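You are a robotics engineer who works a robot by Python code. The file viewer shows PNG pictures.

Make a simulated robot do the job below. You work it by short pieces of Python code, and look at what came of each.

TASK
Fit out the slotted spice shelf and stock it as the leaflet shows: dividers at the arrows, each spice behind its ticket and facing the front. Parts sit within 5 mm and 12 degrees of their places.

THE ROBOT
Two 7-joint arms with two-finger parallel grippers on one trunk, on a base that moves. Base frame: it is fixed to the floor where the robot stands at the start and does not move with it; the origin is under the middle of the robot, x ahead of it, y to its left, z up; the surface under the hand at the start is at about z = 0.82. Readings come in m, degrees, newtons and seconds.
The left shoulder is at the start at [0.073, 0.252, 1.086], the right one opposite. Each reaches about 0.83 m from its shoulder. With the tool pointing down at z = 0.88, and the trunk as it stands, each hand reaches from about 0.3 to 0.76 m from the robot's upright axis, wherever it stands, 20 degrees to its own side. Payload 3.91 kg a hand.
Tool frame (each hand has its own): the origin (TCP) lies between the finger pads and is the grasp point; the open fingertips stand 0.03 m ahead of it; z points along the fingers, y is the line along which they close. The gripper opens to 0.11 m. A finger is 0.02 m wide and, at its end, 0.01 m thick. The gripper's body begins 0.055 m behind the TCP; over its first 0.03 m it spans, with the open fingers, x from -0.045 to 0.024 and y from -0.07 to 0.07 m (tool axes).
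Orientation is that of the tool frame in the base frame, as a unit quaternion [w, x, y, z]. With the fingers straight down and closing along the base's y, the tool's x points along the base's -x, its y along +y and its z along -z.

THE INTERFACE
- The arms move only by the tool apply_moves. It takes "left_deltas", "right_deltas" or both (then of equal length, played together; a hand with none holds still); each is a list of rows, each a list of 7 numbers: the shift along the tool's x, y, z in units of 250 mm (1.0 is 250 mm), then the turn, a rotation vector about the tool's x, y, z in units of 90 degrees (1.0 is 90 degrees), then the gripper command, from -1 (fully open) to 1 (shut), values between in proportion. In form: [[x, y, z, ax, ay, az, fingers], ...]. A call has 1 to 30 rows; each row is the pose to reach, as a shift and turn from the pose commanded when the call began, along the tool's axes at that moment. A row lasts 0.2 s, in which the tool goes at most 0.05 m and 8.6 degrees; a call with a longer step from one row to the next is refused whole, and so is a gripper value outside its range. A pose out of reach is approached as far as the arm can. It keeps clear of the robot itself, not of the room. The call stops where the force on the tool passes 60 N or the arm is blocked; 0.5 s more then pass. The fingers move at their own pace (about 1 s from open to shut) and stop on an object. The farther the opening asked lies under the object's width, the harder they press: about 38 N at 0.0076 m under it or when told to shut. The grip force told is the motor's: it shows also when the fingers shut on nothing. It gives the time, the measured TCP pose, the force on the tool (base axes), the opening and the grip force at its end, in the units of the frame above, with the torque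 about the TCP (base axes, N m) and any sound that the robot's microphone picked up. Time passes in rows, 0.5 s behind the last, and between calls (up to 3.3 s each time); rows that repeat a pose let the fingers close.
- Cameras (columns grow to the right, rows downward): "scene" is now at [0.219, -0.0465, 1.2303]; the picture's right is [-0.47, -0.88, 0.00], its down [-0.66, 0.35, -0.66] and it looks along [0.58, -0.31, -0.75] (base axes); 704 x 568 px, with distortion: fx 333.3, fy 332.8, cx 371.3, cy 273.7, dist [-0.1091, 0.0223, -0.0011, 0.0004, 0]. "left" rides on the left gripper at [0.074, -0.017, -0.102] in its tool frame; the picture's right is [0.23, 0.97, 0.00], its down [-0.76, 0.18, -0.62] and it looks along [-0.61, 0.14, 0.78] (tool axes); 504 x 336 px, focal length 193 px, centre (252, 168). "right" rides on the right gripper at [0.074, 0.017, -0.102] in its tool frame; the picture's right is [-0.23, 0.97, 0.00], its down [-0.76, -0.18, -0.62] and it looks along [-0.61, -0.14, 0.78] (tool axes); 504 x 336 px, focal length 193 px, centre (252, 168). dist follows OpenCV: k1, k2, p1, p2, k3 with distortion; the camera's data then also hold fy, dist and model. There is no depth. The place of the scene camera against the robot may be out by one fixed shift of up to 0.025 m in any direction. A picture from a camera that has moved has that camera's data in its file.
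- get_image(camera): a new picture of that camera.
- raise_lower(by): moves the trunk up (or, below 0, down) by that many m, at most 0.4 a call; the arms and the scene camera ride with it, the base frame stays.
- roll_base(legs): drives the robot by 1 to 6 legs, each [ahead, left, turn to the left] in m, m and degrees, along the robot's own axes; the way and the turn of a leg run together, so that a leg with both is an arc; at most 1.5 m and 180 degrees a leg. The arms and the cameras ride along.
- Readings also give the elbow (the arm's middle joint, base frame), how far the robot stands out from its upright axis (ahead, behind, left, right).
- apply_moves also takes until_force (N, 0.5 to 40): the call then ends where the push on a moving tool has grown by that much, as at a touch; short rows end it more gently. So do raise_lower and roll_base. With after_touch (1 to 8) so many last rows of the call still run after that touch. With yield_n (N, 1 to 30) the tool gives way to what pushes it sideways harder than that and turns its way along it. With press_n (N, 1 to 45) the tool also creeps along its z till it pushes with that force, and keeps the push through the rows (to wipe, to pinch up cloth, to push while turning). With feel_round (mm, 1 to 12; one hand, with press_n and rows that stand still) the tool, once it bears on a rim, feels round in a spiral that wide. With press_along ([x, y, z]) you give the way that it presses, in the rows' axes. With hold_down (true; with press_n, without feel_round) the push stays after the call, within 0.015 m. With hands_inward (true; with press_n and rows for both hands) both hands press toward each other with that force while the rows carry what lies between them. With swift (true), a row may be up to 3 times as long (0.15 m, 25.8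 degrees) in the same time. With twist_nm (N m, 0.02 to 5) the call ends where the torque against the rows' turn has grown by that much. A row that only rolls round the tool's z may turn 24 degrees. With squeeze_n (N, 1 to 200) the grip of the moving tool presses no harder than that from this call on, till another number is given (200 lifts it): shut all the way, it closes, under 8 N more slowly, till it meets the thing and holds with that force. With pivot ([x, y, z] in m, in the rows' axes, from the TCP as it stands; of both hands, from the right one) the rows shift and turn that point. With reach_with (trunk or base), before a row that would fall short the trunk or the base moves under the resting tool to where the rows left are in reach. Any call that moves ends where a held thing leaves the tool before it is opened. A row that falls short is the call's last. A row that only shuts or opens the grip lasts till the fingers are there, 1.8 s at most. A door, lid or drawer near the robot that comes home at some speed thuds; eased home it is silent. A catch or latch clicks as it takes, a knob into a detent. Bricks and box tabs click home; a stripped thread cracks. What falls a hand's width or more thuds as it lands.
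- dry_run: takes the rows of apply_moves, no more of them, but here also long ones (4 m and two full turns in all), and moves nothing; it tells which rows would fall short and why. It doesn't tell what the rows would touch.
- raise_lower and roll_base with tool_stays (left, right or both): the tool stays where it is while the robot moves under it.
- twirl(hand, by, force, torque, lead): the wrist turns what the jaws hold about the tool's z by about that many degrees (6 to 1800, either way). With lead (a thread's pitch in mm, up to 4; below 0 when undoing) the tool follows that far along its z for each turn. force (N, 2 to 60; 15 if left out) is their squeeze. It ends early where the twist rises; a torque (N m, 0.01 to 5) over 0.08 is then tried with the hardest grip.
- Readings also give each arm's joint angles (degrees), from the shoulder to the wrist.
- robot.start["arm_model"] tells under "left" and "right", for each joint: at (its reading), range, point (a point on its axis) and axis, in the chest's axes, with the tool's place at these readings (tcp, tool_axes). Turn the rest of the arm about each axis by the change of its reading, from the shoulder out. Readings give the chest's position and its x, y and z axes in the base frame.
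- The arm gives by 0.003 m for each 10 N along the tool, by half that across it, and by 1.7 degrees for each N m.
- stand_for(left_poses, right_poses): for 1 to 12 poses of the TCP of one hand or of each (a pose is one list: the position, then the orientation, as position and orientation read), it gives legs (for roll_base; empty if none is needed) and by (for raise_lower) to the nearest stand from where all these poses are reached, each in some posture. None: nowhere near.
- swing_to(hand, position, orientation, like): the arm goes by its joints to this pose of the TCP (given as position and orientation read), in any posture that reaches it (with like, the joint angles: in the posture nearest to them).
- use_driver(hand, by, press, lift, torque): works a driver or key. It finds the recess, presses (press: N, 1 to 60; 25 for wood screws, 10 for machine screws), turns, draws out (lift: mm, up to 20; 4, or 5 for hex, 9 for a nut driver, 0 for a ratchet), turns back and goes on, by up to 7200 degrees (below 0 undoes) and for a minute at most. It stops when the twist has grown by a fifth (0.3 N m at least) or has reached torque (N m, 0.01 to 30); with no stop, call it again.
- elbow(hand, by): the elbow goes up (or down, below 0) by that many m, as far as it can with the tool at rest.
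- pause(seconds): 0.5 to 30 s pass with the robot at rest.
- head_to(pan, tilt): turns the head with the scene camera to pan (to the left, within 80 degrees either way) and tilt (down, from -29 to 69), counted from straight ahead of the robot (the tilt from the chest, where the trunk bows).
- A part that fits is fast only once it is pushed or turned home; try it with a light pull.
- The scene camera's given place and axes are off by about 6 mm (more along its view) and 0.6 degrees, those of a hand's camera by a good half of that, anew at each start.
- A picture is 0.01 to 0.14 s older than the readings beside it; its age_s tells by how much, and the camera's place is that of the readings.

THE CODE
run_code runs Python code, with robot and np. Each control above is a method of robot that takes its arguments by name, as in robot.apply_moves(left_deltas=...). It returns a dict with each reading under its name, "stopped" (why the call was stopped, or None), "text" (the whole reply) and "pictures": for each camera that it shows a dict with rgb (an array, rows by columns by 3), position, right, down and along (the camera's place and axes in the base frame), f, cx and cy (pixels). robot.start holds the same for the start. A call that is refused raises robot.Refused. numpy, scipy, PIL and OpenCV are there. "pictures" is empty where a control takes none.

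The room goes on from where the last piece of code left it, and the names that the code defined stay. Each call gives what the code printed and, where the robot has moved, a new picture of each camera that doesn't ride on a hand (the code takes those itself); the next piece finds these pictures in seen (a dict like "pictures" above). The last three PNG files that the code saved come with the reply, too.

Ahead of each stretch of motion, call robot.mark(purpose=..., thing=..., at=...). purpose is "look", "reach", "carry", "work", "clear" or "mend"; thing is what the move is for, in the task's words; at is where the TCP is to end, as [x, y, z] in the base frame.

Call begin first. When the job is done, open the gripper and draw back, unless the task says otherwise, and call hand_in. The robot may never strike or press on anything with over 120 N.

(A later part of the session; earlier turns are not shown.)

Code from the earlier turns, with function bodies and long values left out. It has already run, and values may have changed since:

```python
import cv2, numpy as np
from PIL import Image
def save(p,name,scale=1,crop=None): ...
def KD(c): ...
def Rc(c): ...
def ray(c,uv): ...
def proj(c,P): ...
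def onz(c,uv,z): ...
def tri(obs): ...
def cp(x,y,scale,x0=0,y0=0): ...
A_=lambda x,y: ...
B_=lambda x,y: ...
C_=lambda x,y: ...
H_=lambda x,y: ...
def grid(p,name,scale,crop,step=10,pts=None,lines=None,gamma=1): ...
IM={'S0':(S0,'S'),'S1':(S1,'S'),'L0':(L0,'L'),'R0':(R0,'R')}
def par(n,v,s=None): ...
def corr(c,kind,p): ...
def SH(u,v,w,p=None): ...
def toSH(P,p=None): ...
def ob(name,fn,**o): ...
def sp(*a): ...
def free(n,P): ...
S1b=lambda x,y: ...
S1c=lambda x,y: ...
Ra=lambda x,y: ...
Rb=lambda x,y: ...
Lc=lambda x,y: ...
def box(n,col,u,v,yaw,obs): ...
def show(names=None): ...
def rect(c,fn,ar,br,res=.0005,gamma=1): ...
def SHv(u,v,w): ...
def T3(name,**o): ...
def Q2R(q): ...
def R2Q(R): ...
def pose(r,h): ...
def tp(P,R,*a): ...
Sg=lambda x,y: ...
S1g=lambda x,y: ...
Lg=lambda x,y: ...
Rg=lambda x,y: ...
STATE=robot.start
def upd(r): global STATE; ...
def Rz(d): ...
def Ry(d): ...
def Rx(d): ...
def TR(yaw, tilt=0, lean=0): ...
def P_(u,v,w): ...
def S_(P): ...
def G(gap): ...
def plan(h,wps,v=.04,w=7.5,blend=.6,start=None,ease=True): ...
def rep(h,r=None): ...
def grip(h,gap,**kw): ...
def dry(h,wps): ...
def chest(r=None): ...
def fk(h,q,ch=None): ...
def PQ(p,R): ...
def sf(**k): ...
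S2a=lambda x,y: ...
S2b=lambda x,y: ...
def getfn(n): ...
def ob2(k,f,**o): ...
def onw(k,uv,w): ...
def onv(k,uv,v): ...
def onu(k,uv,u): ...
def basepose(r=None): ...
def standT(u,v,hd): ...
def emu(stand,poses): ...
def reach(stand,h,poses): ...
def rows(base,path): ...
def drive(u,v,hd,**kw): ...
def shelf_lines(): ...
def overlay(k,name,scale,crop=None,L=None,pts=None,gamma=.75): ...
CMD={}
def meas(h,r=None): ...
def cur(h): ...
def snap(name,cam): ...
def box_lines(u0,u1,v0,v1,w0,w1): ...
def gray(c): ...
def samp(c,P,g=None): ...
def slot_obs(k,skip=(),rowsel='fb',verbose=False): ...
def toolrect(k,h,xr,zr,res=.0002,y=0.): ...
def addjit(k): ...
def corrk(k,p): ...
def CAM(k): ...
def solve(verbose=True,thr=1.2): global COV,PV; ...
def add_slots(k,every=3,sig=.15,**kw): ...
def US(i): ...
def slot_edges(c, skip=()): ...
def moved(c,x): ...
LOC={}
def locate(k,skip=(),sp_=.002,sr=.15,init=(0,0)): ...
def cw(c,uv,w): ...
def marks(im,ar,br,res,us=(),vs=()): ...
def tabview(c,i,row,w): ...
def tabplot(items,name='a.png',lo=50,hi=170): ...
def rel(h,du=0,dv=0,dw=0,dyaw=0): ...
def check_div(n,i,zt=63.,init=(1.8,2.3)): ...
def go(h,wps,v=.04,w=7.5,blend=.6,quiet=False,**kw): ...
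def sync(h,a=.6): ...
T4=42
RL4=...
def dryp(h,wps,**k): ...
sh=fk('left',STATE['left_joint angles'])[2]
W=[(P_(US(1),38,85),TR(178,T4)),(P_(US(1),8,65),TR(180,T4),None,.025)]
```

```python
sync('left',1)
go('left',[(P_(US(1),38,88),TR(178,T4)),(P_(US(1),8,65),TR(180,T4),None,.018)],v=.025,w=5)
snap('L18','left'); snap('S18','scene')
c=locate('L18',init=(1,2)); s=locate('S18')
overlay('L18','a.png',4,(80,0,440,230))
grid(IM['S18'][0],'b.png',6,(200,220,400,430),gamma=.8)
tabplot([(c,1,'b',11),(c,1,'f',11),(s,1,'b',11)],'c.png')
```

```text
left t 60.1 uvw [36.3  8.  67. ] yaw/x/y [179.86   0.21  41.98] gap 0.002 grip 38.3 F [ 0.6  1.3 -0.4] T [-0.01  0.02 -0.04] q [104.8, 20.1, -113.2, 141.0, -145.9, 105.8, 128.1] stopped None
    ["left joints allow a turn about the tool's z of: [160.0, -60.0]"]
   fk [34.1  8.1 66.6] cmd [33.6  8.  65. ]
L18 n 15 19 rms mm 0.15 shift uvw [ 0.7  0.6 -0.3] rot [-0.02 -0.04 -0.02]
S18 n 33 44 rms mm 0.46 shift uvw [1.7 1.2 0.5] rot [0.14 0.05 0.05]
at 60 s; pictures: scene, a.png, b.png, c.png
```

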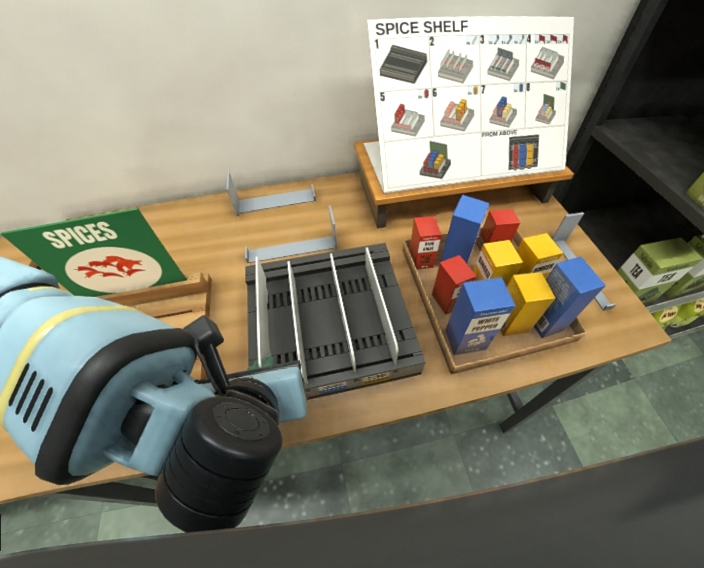

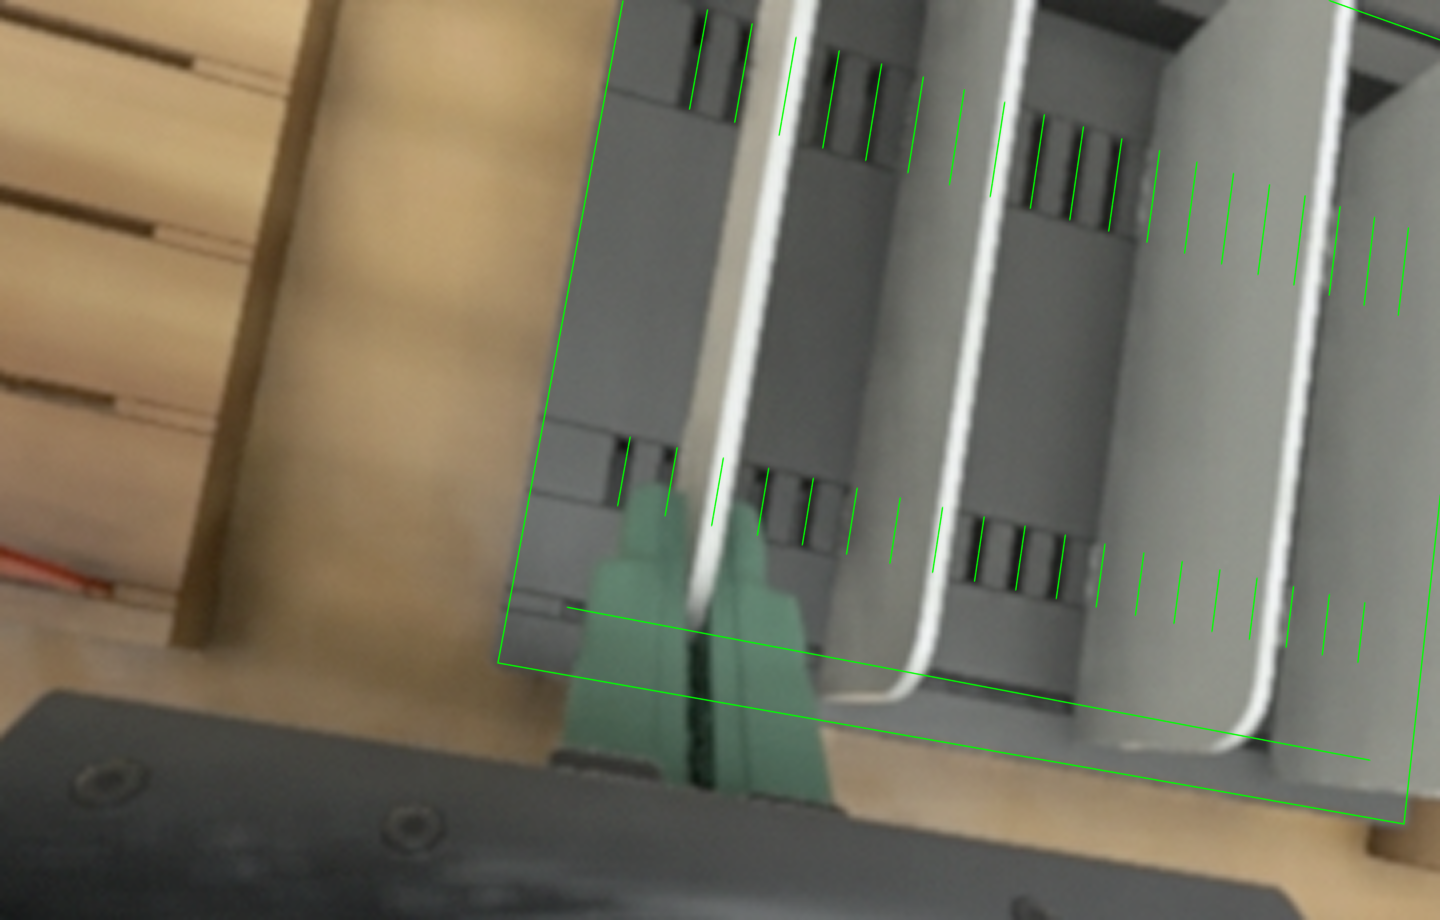

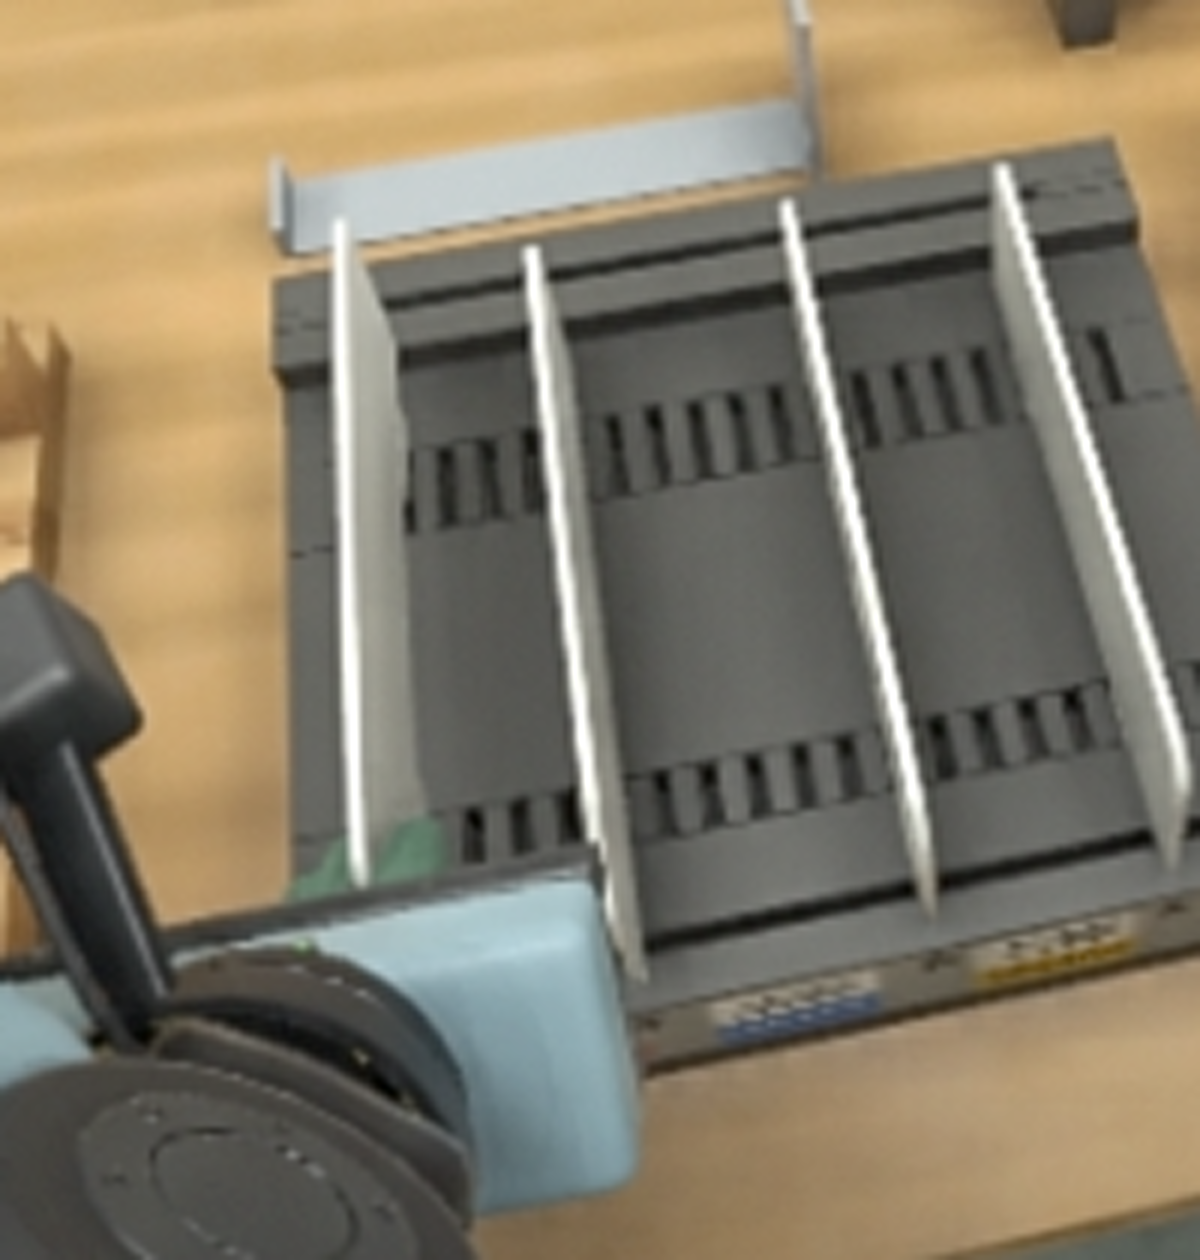

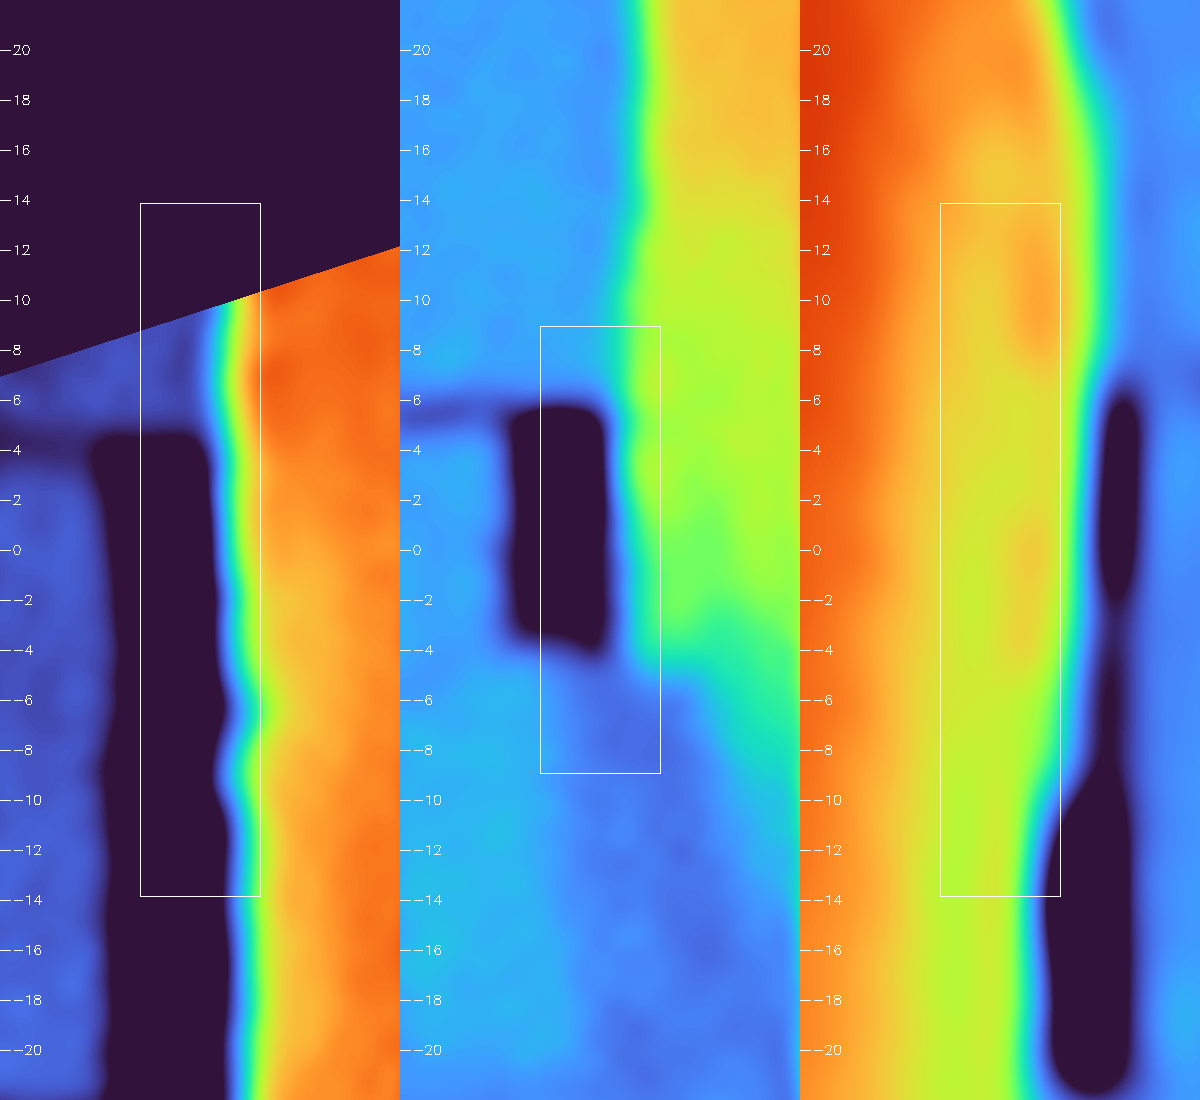

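```python
sync('left')
go('left',[(*rel('left',-2.3,-1.3,-5),None,.004),(*rel('left',-2.3,-1.3,-20),None,.0025),(*rel('left',-2.3,-1.3,-27),None,.0018)],until_force=5)
snap('L19','left'); snap('S19','scene')
c=locate('L19',init=(1,1)); s=locate('S19'); print(S_(c['position']),S_(LOC['L18']['position']))
grid(IM['L19'][0],'a.png',4,(80,0,440,230))
grid(IM['S19'][0],'b.png',6,(200,220,400,430),gamma=.8)
```

```text
ended short by [ 1.2 -0.7  3.4]
left t 63.1 uvw [33.3  6.3 43.4] yaw/x/y [179.71   0.23  42.24] gap 0.002 grip 38.3 F [-0.2  1.7  0.7] T [ 0.15 -0.02 -0.01] q [108.0, 16.9, -121.8, 139.2, -147.6, 101.2, 134.7] stopped stopped in row 12 (left hand): the force on the tool changed by as much as was asked; the commanded pose now lies on the row's line, as far along as the tool got
    ["left joints allow a turn about the tool's z of: [120.0, -60.0]", "stopped in row 12 (left hand): the force on the tool changed by as much as was asked; the commanded pose now lies on the row's line, as far along as the tool got"]
   fk [33.5  5.6 41.5] cmd [32.2  6.7 42.5]
L19 n 9 13 rms mm 0.17 shift uvw [ 0.7  0.6 -1.1] rot [-0.02 -0.05 -0.02]
S19 n 29 40 rms mm 0.25 shift uvw [1.6 0.9 0.2] rot [0.09 0.02 0.08]
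[ 16.6  -7.9 166.2] [ 19.4  -6.1 190.7]
at 63 s; pictures: scene, a.png, b.png
```

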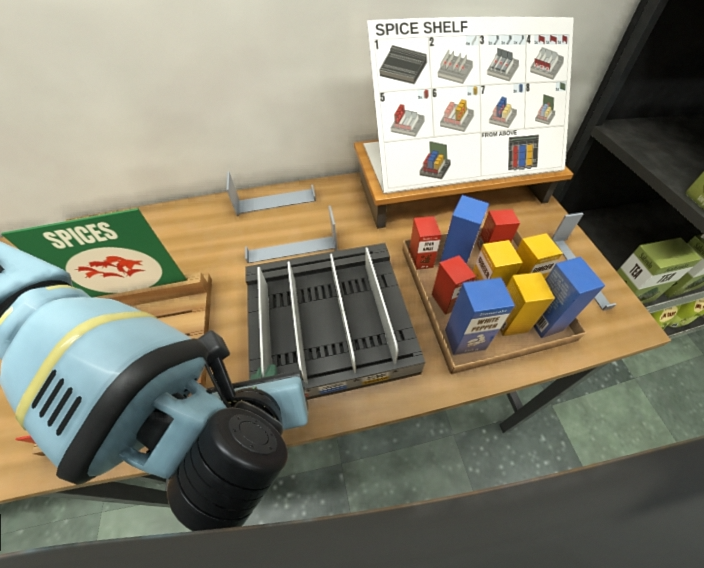

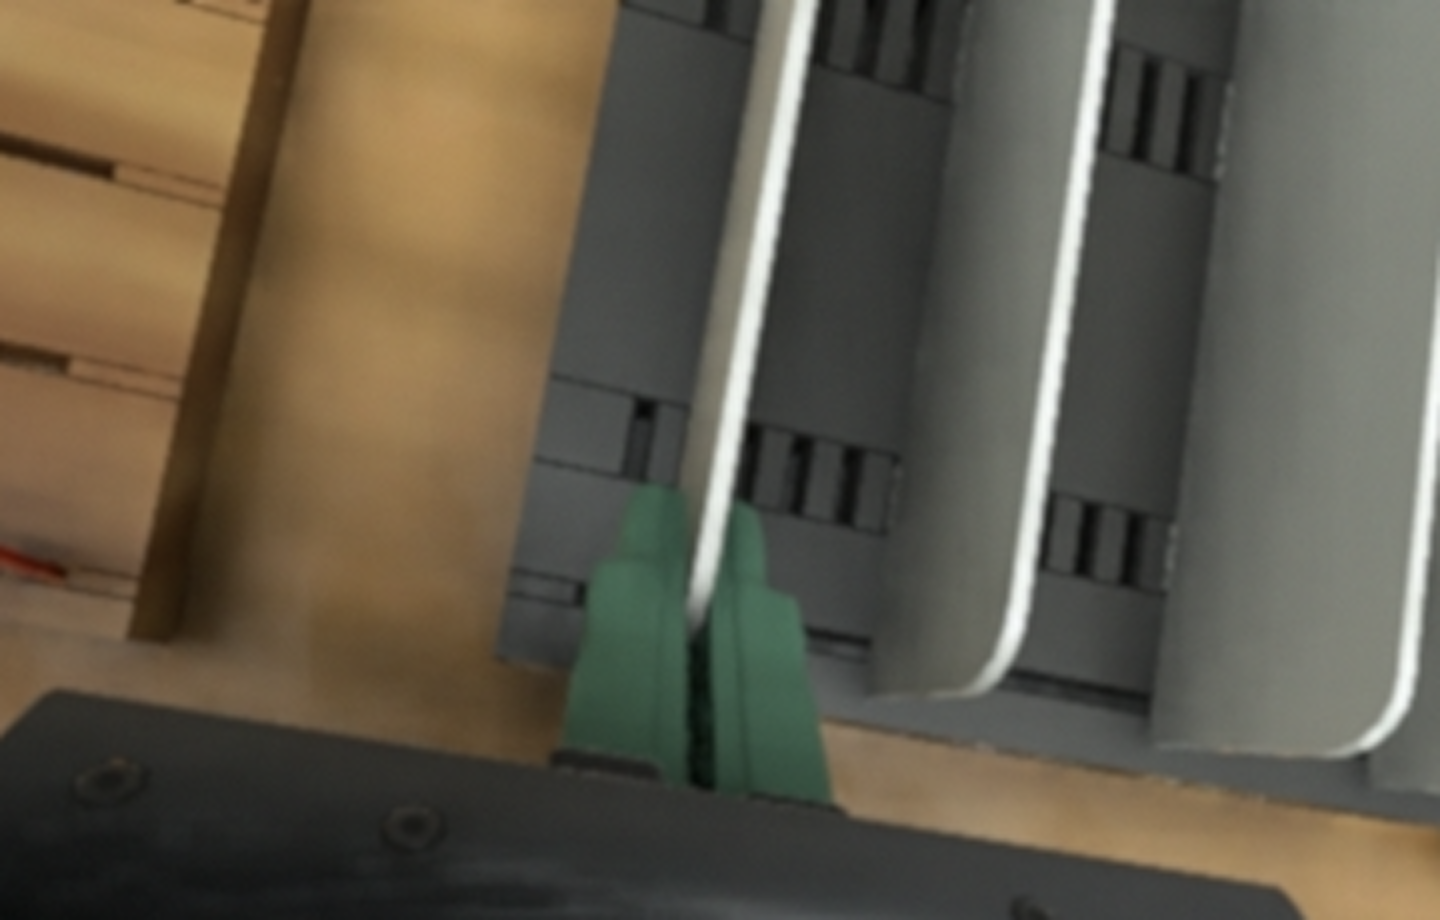

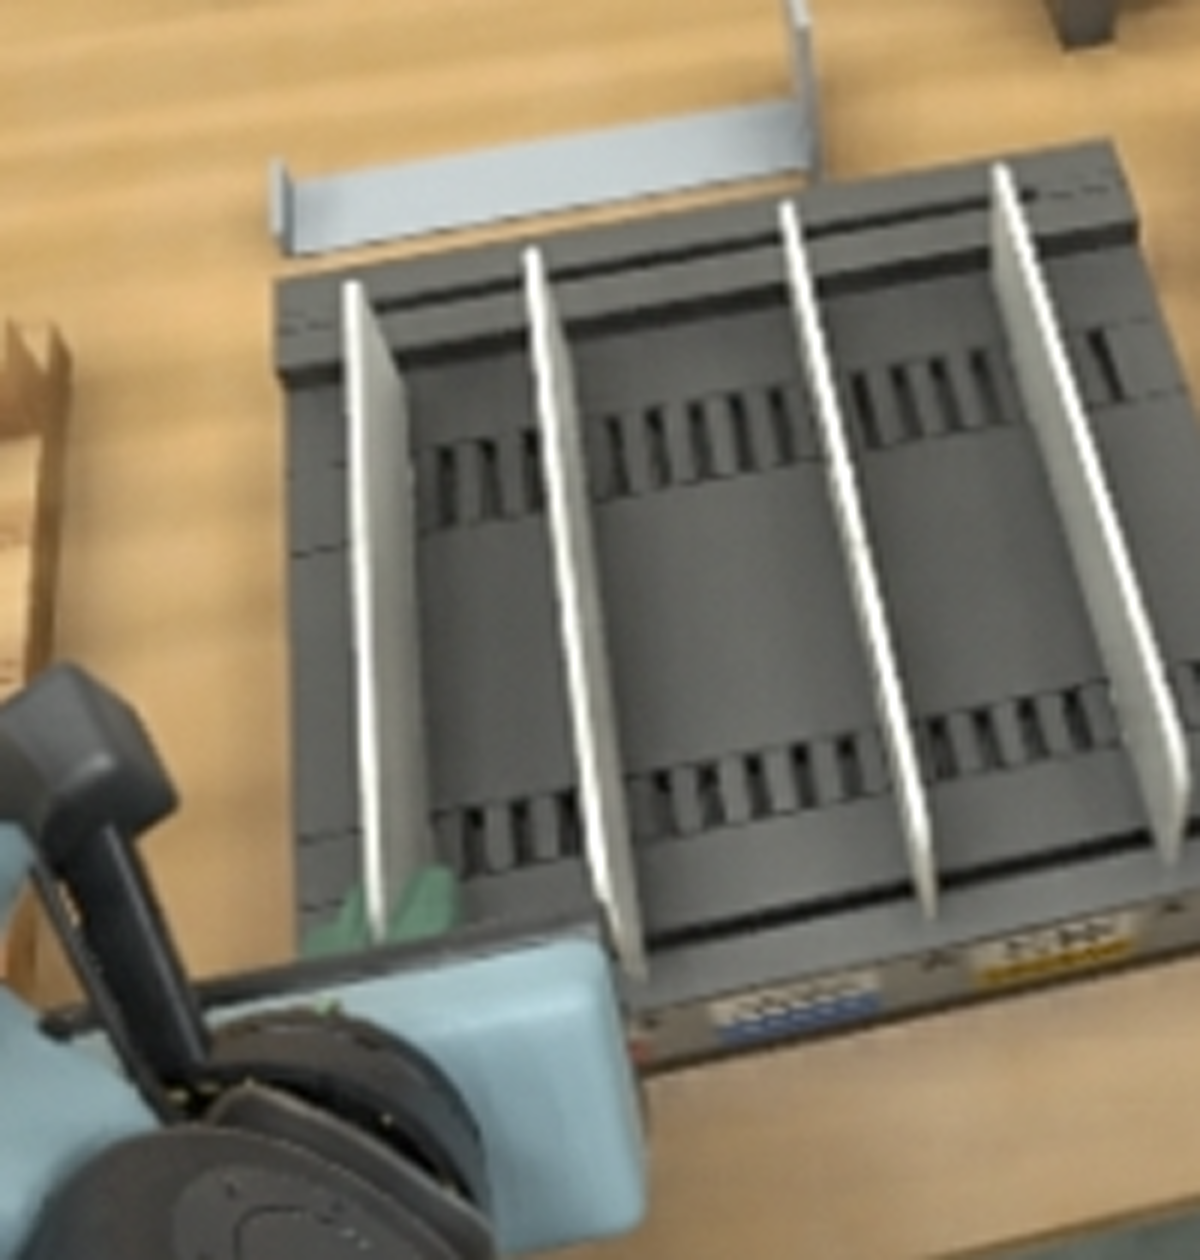

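```python
S4_=lambda x,y:cp(x,y,2); S1a=lambda x,y:cp(x,y,7,315,110); S0l=lambda x,y:cp(x,y,5,420,0)
pBL=T3('BL',S0=S0l(88,826),S1=S1a(255,1180),S2=S2b(1088,370),S4=S4_(769,385))
pBR=T3('BR',S0=S0l(1064,772),S4=S4_(1133,335),L4=cp(20,450,3))
pTL=T3('TL',S1=S1a(36,70),S3=(576,33),S5=(368,18))
pTR=T3('TR',S1=S1a(1268,28),S4=S4_(1150,35))
e1=(pBR-pBL); e1[2]=0; e1/=np.linalg.norm(e1); e2=pTL-pBL; e2-=e1*(e2@e1); e2/=np.linalg.norm(e2)
print(np.linalg.norm(pBR-pBL),np.linalg.norm(pTL-pBL),e2)
LF=lambda a,b:pBL+a[:,None]*e1+b[:,None]*e2
im=rect(CAM('S0'),LF,(-.01,.42),(.33,-.01),.0003); Image.fromarray(im).save('a.png')
```

```text
BL [281.1 334.7  54.4] [ 0.6242 -0.4122  0.9237] [[0.3, -0.1], [-0.5, 0.1], [0.2, 0.4], [0.0, -0.2]]
BR [704.6 334.8  57.4] [ 0.487  -0.8129  0.9268] [[0.2, -0.2], [-0.4, 0.7], [-0.5, 0.4]]
TL [284.2 494.7 315.2] [ 0.7745 -0.467   1.1846] [[0.1, 0.4], [0.7, -0.8], [-0.4, 0.4]]
TR [689.6 469.3 319.3] [ 0.619  -0.8422  1.1887] [[0.5, 0.2], [-0.5, -0.3]]
0.4235494584389274 0.3059903752043691 [ 0.4946 -0.1694  0.8525]
at 63 s; pictures: a.png
```

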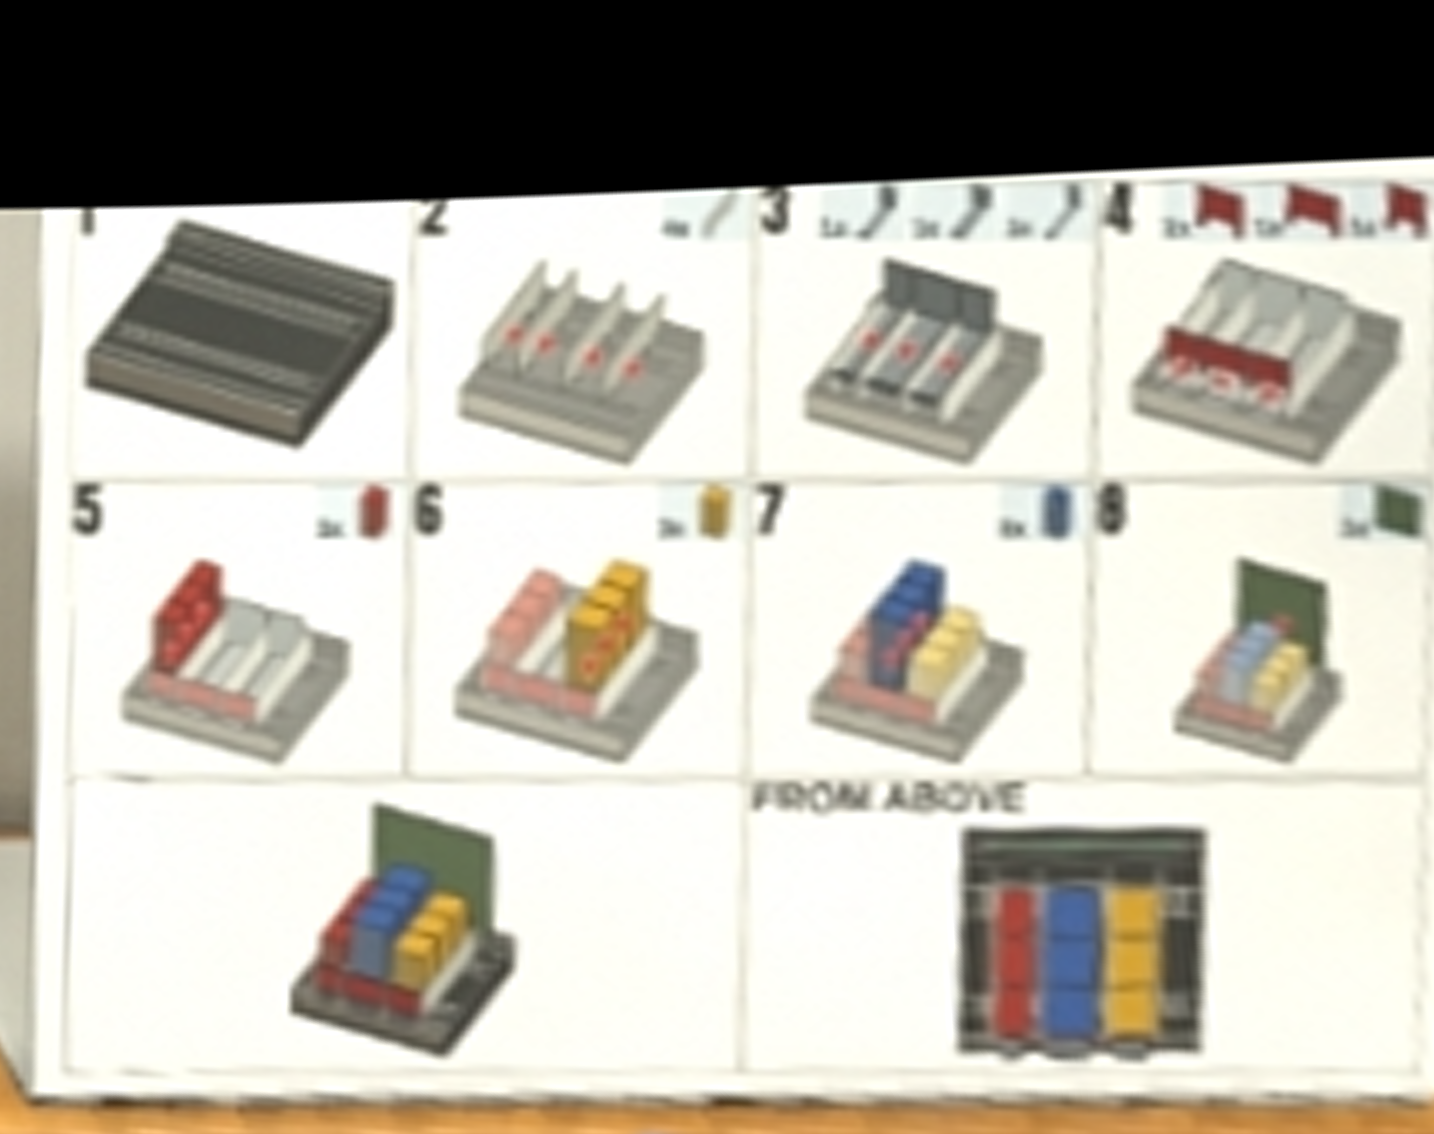

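```python
def stack(keys,ar,br,res):
    ref=None; acc=[]
    for k in keys:
        im=rect(CAM(k),LF,ar,br,res).astype(np.float32); g=im.mean(2)
        if ref is None: ref=g; acc.append(im); continue
        Wm=np.eye(3,dtype=np.float32)
        try:
            sh_,_=cv2.phaseCorrelate(cv2.GaussianBlur(255-ref,(0,0),6),cv2.GaussianBlur(255-g,(0,0),6))
            r_=cv2.matchTemplate(cv2.copyMakeBorder(g,80,80,80,80,cv2.BORDER_REPLICATE),ref,cv2.TM_CCOEFF_NORMED); y,x=np.unravel_index(r_.argmax(),r_.shape)
            Wm[0,2]=x-80; Wm[1,2]=y-80
            cc,Wm=cv2.findTransformECC(ref,g,Wm,cv2.MOTION_HOMOGRAPHY,(3,100,1e-6),None,9)
        except Exception as e: print(k,'fail'); continue
        if cc>.97: acc.append(cv2.warpPerspective(im,Wm,g.shape[::-1],flags=cv2.INTER_CUBIC|cv2.WARP_INVERSE_MAP,borderMode=cv2.BORDER_REPLICATE))
        print(k,round(cc,3),end='; ')
    return np.mean(acc,0)
ar=(.268,.362); br=(.090,.002)
A=stack(['S0','S1','S4','S5','S7','S10','S11','S13','S15','S16','S17','S18','S19'],ar,br,.0001)
from scipy.ndimage import gaussian_filter
def rl(A,s,n):
    x=A.copy()+1
    for _ in range(n):
        x*=gaussian_filter((A+1)/gaussian_filter(x,(s,s,0)),(s,s,0)); x=np.clip(x,1,258)
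    return np.clip(x,0,255)
D_=rl(A,10,25)
Image.fromarray((255*(D_/255)**.75).astype(np.uint8)).save('a.png')
```

```text
S1 0.993; S4 0.995; S5 0.995; S7 0.994; S10 0.995; S11 0.994; S13 0.995; S15 0.994; S16 0.994; S17 0.994; S18 0.994; S19 0.994;
at 63 s; pictures: a.png
```

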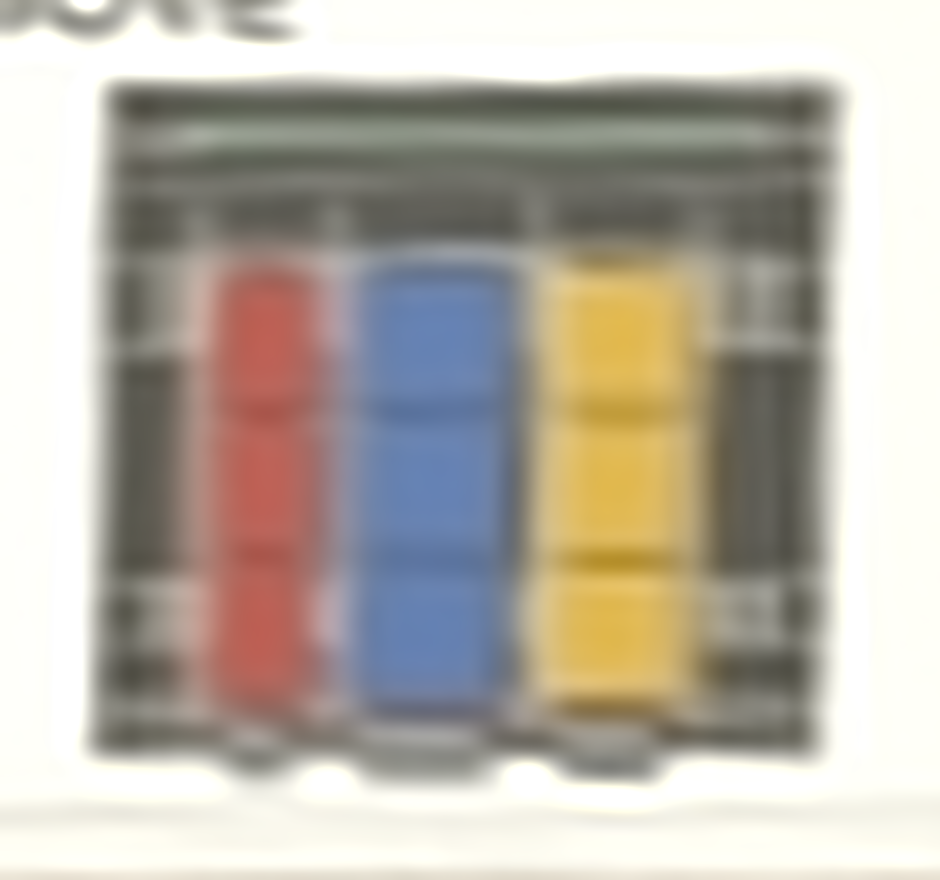

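```python
ims=[]
for k in ['L5','L7','L15','L16']:
    im=IM[k][0]['rgb'][0:170,334:504]; ims.append(cv2.resize((255*(im/255.)**.6).astype(np.uint8),None,fx=4,fy=4,interpolation=cv2.INTER_CUBIC))
Image.fromarray(np.vstack([np.hstack(ims[:2]),np.hstack(ims[2:])])).save('a.png')
for k in ['L5','L7','L15','L16']: print(k,S_(CAM(k)['position']))
```

```text
L5 [-137.9   66.6  177.5]
L7 [-128.7   67.8  210.4]
L15 [-354.4  204.6  174. ]
L16 [-319.8  202.3  137. ]
at 63 s; pictures: a.png
```

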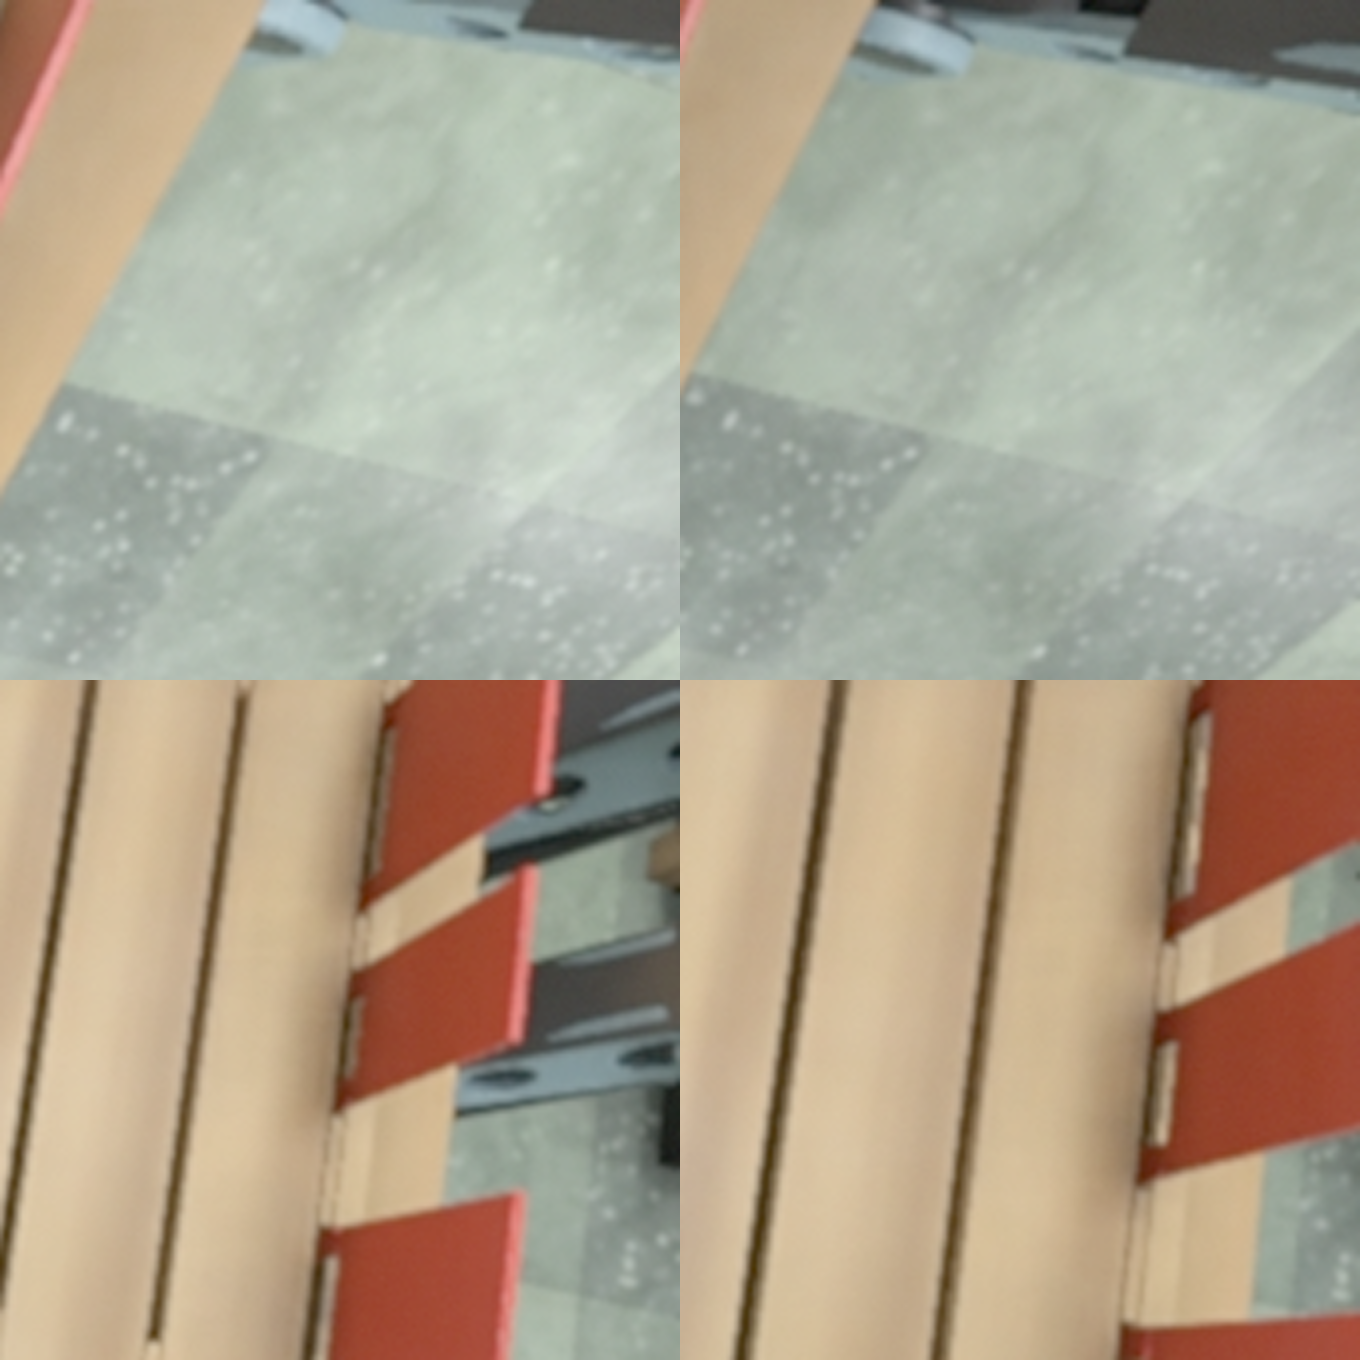

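```python
SB=(150,-255,-15)
hov=emu(SB,[(P_(172,318,105),TR(180))])[0]; print(S_(hov[0]))
W=[(P_(33,14,75),TR(180,36),26),(P_(33,40,105),TR(180,22),26),(hov[0],hov[1],26)]
r=dryp('left',W)
if 'every row' in r['text']:
    robot.mark(purpose="clear",thing="fourth divider",at=hov[0].tolist())
    grip('left',24)
    go('left',W)
    print('elbow',S_(STATE['left_elbow']))
    snap('S20','scene'); snap('L20','left')
    grid(IM['L20'][0],'a.png',3,(0,0,504,240),gamma=.8)
```

```text
[ 19.3 220.7 105. ]
9 rows: every row is in reach
left t 63.6 uvw [32.3  5.5 41.5] yaw/x/y [179.7    0.21  42.39] gap 0.0241 grip 0.1 F [-0.3  0.5  0.7] T [-0.01  0.02  0.03] q [107.9, 16.9, -121.8, 139.4, -147.7, 101.4, 134.9] stopped None
    ["left joints allow a turn about the tool's z of: [120.0, -60.0]"]
left t 65.9 uvw [ 21.9 219.3 104.5] yaw/x/y [-170.25    0.26   -0.32] gap 0.026 grip 0.0 F [-0.   0.3 -0.1] T [ 0.   -0.01  0.02] q [112.4, 24.1, -98.5, 80.6, -86.5, 82.6, 71.1] stopped None
    ["left joints allow a turn about the tool's z of: [240.0, -100.0]"]
   fk [ 21.6 220.  104.3] cmd [ 19.3 220.7 105. ]
elbow [-231.8   46.3  329.5]
at 66 s; pictures: scene, a.png
```

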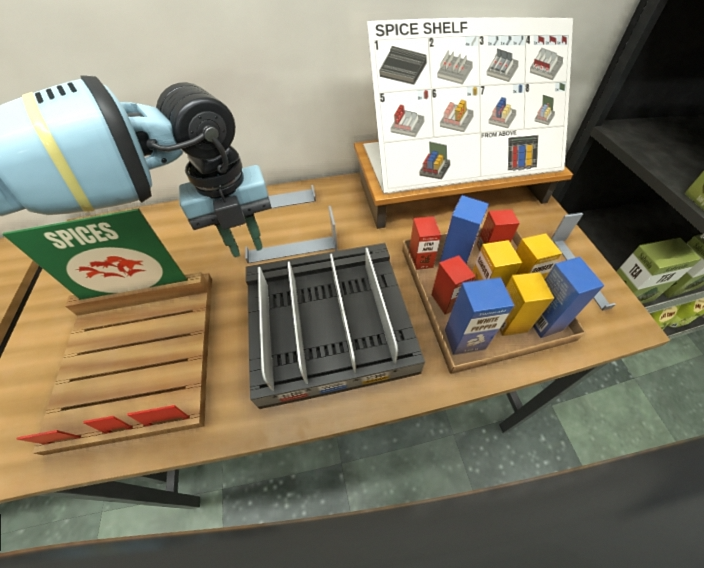

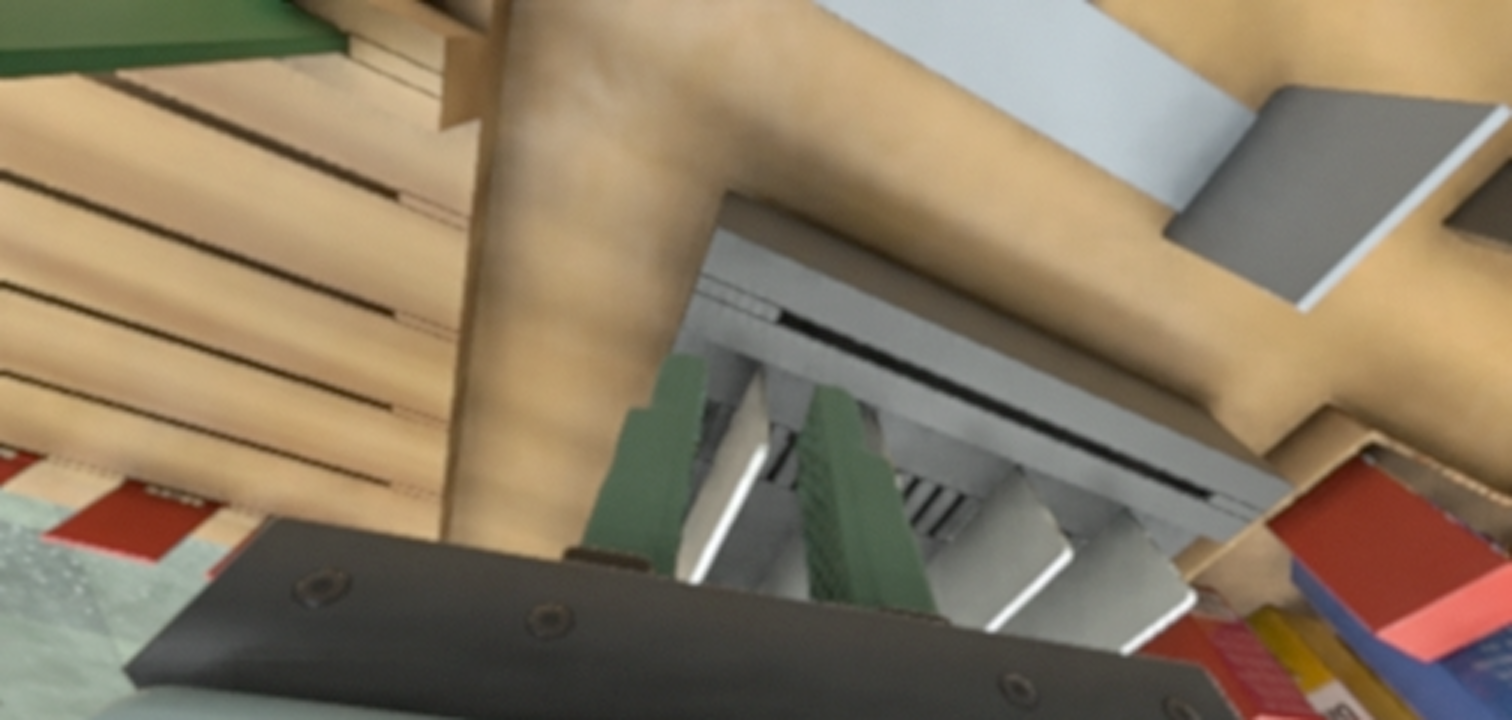

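```python
def div_tops(c,vs=(30,100,180),w=54.5):
    g=gray(c); out=[]
    for i in (1,5,11,16):
        o=[]
        for v in vs:
            du=np.arange(-9,9,.1); U,V=np.meshgrid((US(i)+du)/1000,(v+np.arange(-8,8.1,1))/1000)
            pr=samp(c,SHv(U.ravel(),V.ravel(),w/1000).reshape(*U.shape,3),g).mean(0)
            if np.isnan(pr).any(): o.append(np.nan); continue
            m=np.clip(pr-(pr.max()-35),0,None); o.append(round(float((m*du).sum()/m.sum()),1) if pr.max()>190 else np.nan)
        out.append(o); print('divider',i,'top offset',o)
    return out
div_tops(locate('S20'))
robot.mark(purpose="reach",thing="tray for the yellow lane",at=P_(172,322,28).tolist())
r=drive(*SB); CMD.clear(); rep('left'); rep('right'); print('elbow',S_(STATE['left_elbow']),S_(STATE['right_elbow']))
snap('S21','scene'); snap('L21','left'); snap('R21','right')
overlay('L21','a.png',3,(0,0,504,240),L=shelf_lines()+box_lines(171,174,295.3,349.4,-47,29.5))
overlay('S21','b.png',2)
```

```text
S20 n 30 42 rms mm 0.3 shift uvw [1.2 0.8 0.1] rot [0.06 0.03 0.06]
divider 1 top offset [-0.6, -0.3, 0.2]
divider 5 top offset [0.5, 0.6, 0.7]
divider 11 top offset [-0.3, -0.5, -0.8]
divider 16 top offset [0.5, 0.4, 0.2]
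leg [ 0.1016 -0.0393] -9.626264923840113 at [ 150.8 -254.7] -14.973735076159883 None [0.649, 0.28, 0.433, 0.625]
left t 67.7 uvw [174.1 314.1 106.1] yaw/x/y [-179.96    0.13   -0.09] gap 0.026 grip 0.1 F [ 0.5 -0.5  0. ] T [-0.01 -0.   -0.03] q [112.4, 24.1, -98.6, 80.7, -86.6, 82.5, 71.3] stopped None
right t 67.7 uvw [606.9 -60.  405. ] yaw/x/y [-15.04   0.03  -0.11] gap 0.1097 grip 0.1 F [ 0.1  0.7 -0.2] T [ 0.02  0.01 -0.03] q [23.1, 115.1, 32.3, 113.7, -51.0, 107.9, -143.1] stopped None
elbow [-105.   187.8  332.8] [ 693.4 -334.6  480.1]
at 68 s; pictures: scene, a.png, b.png
```

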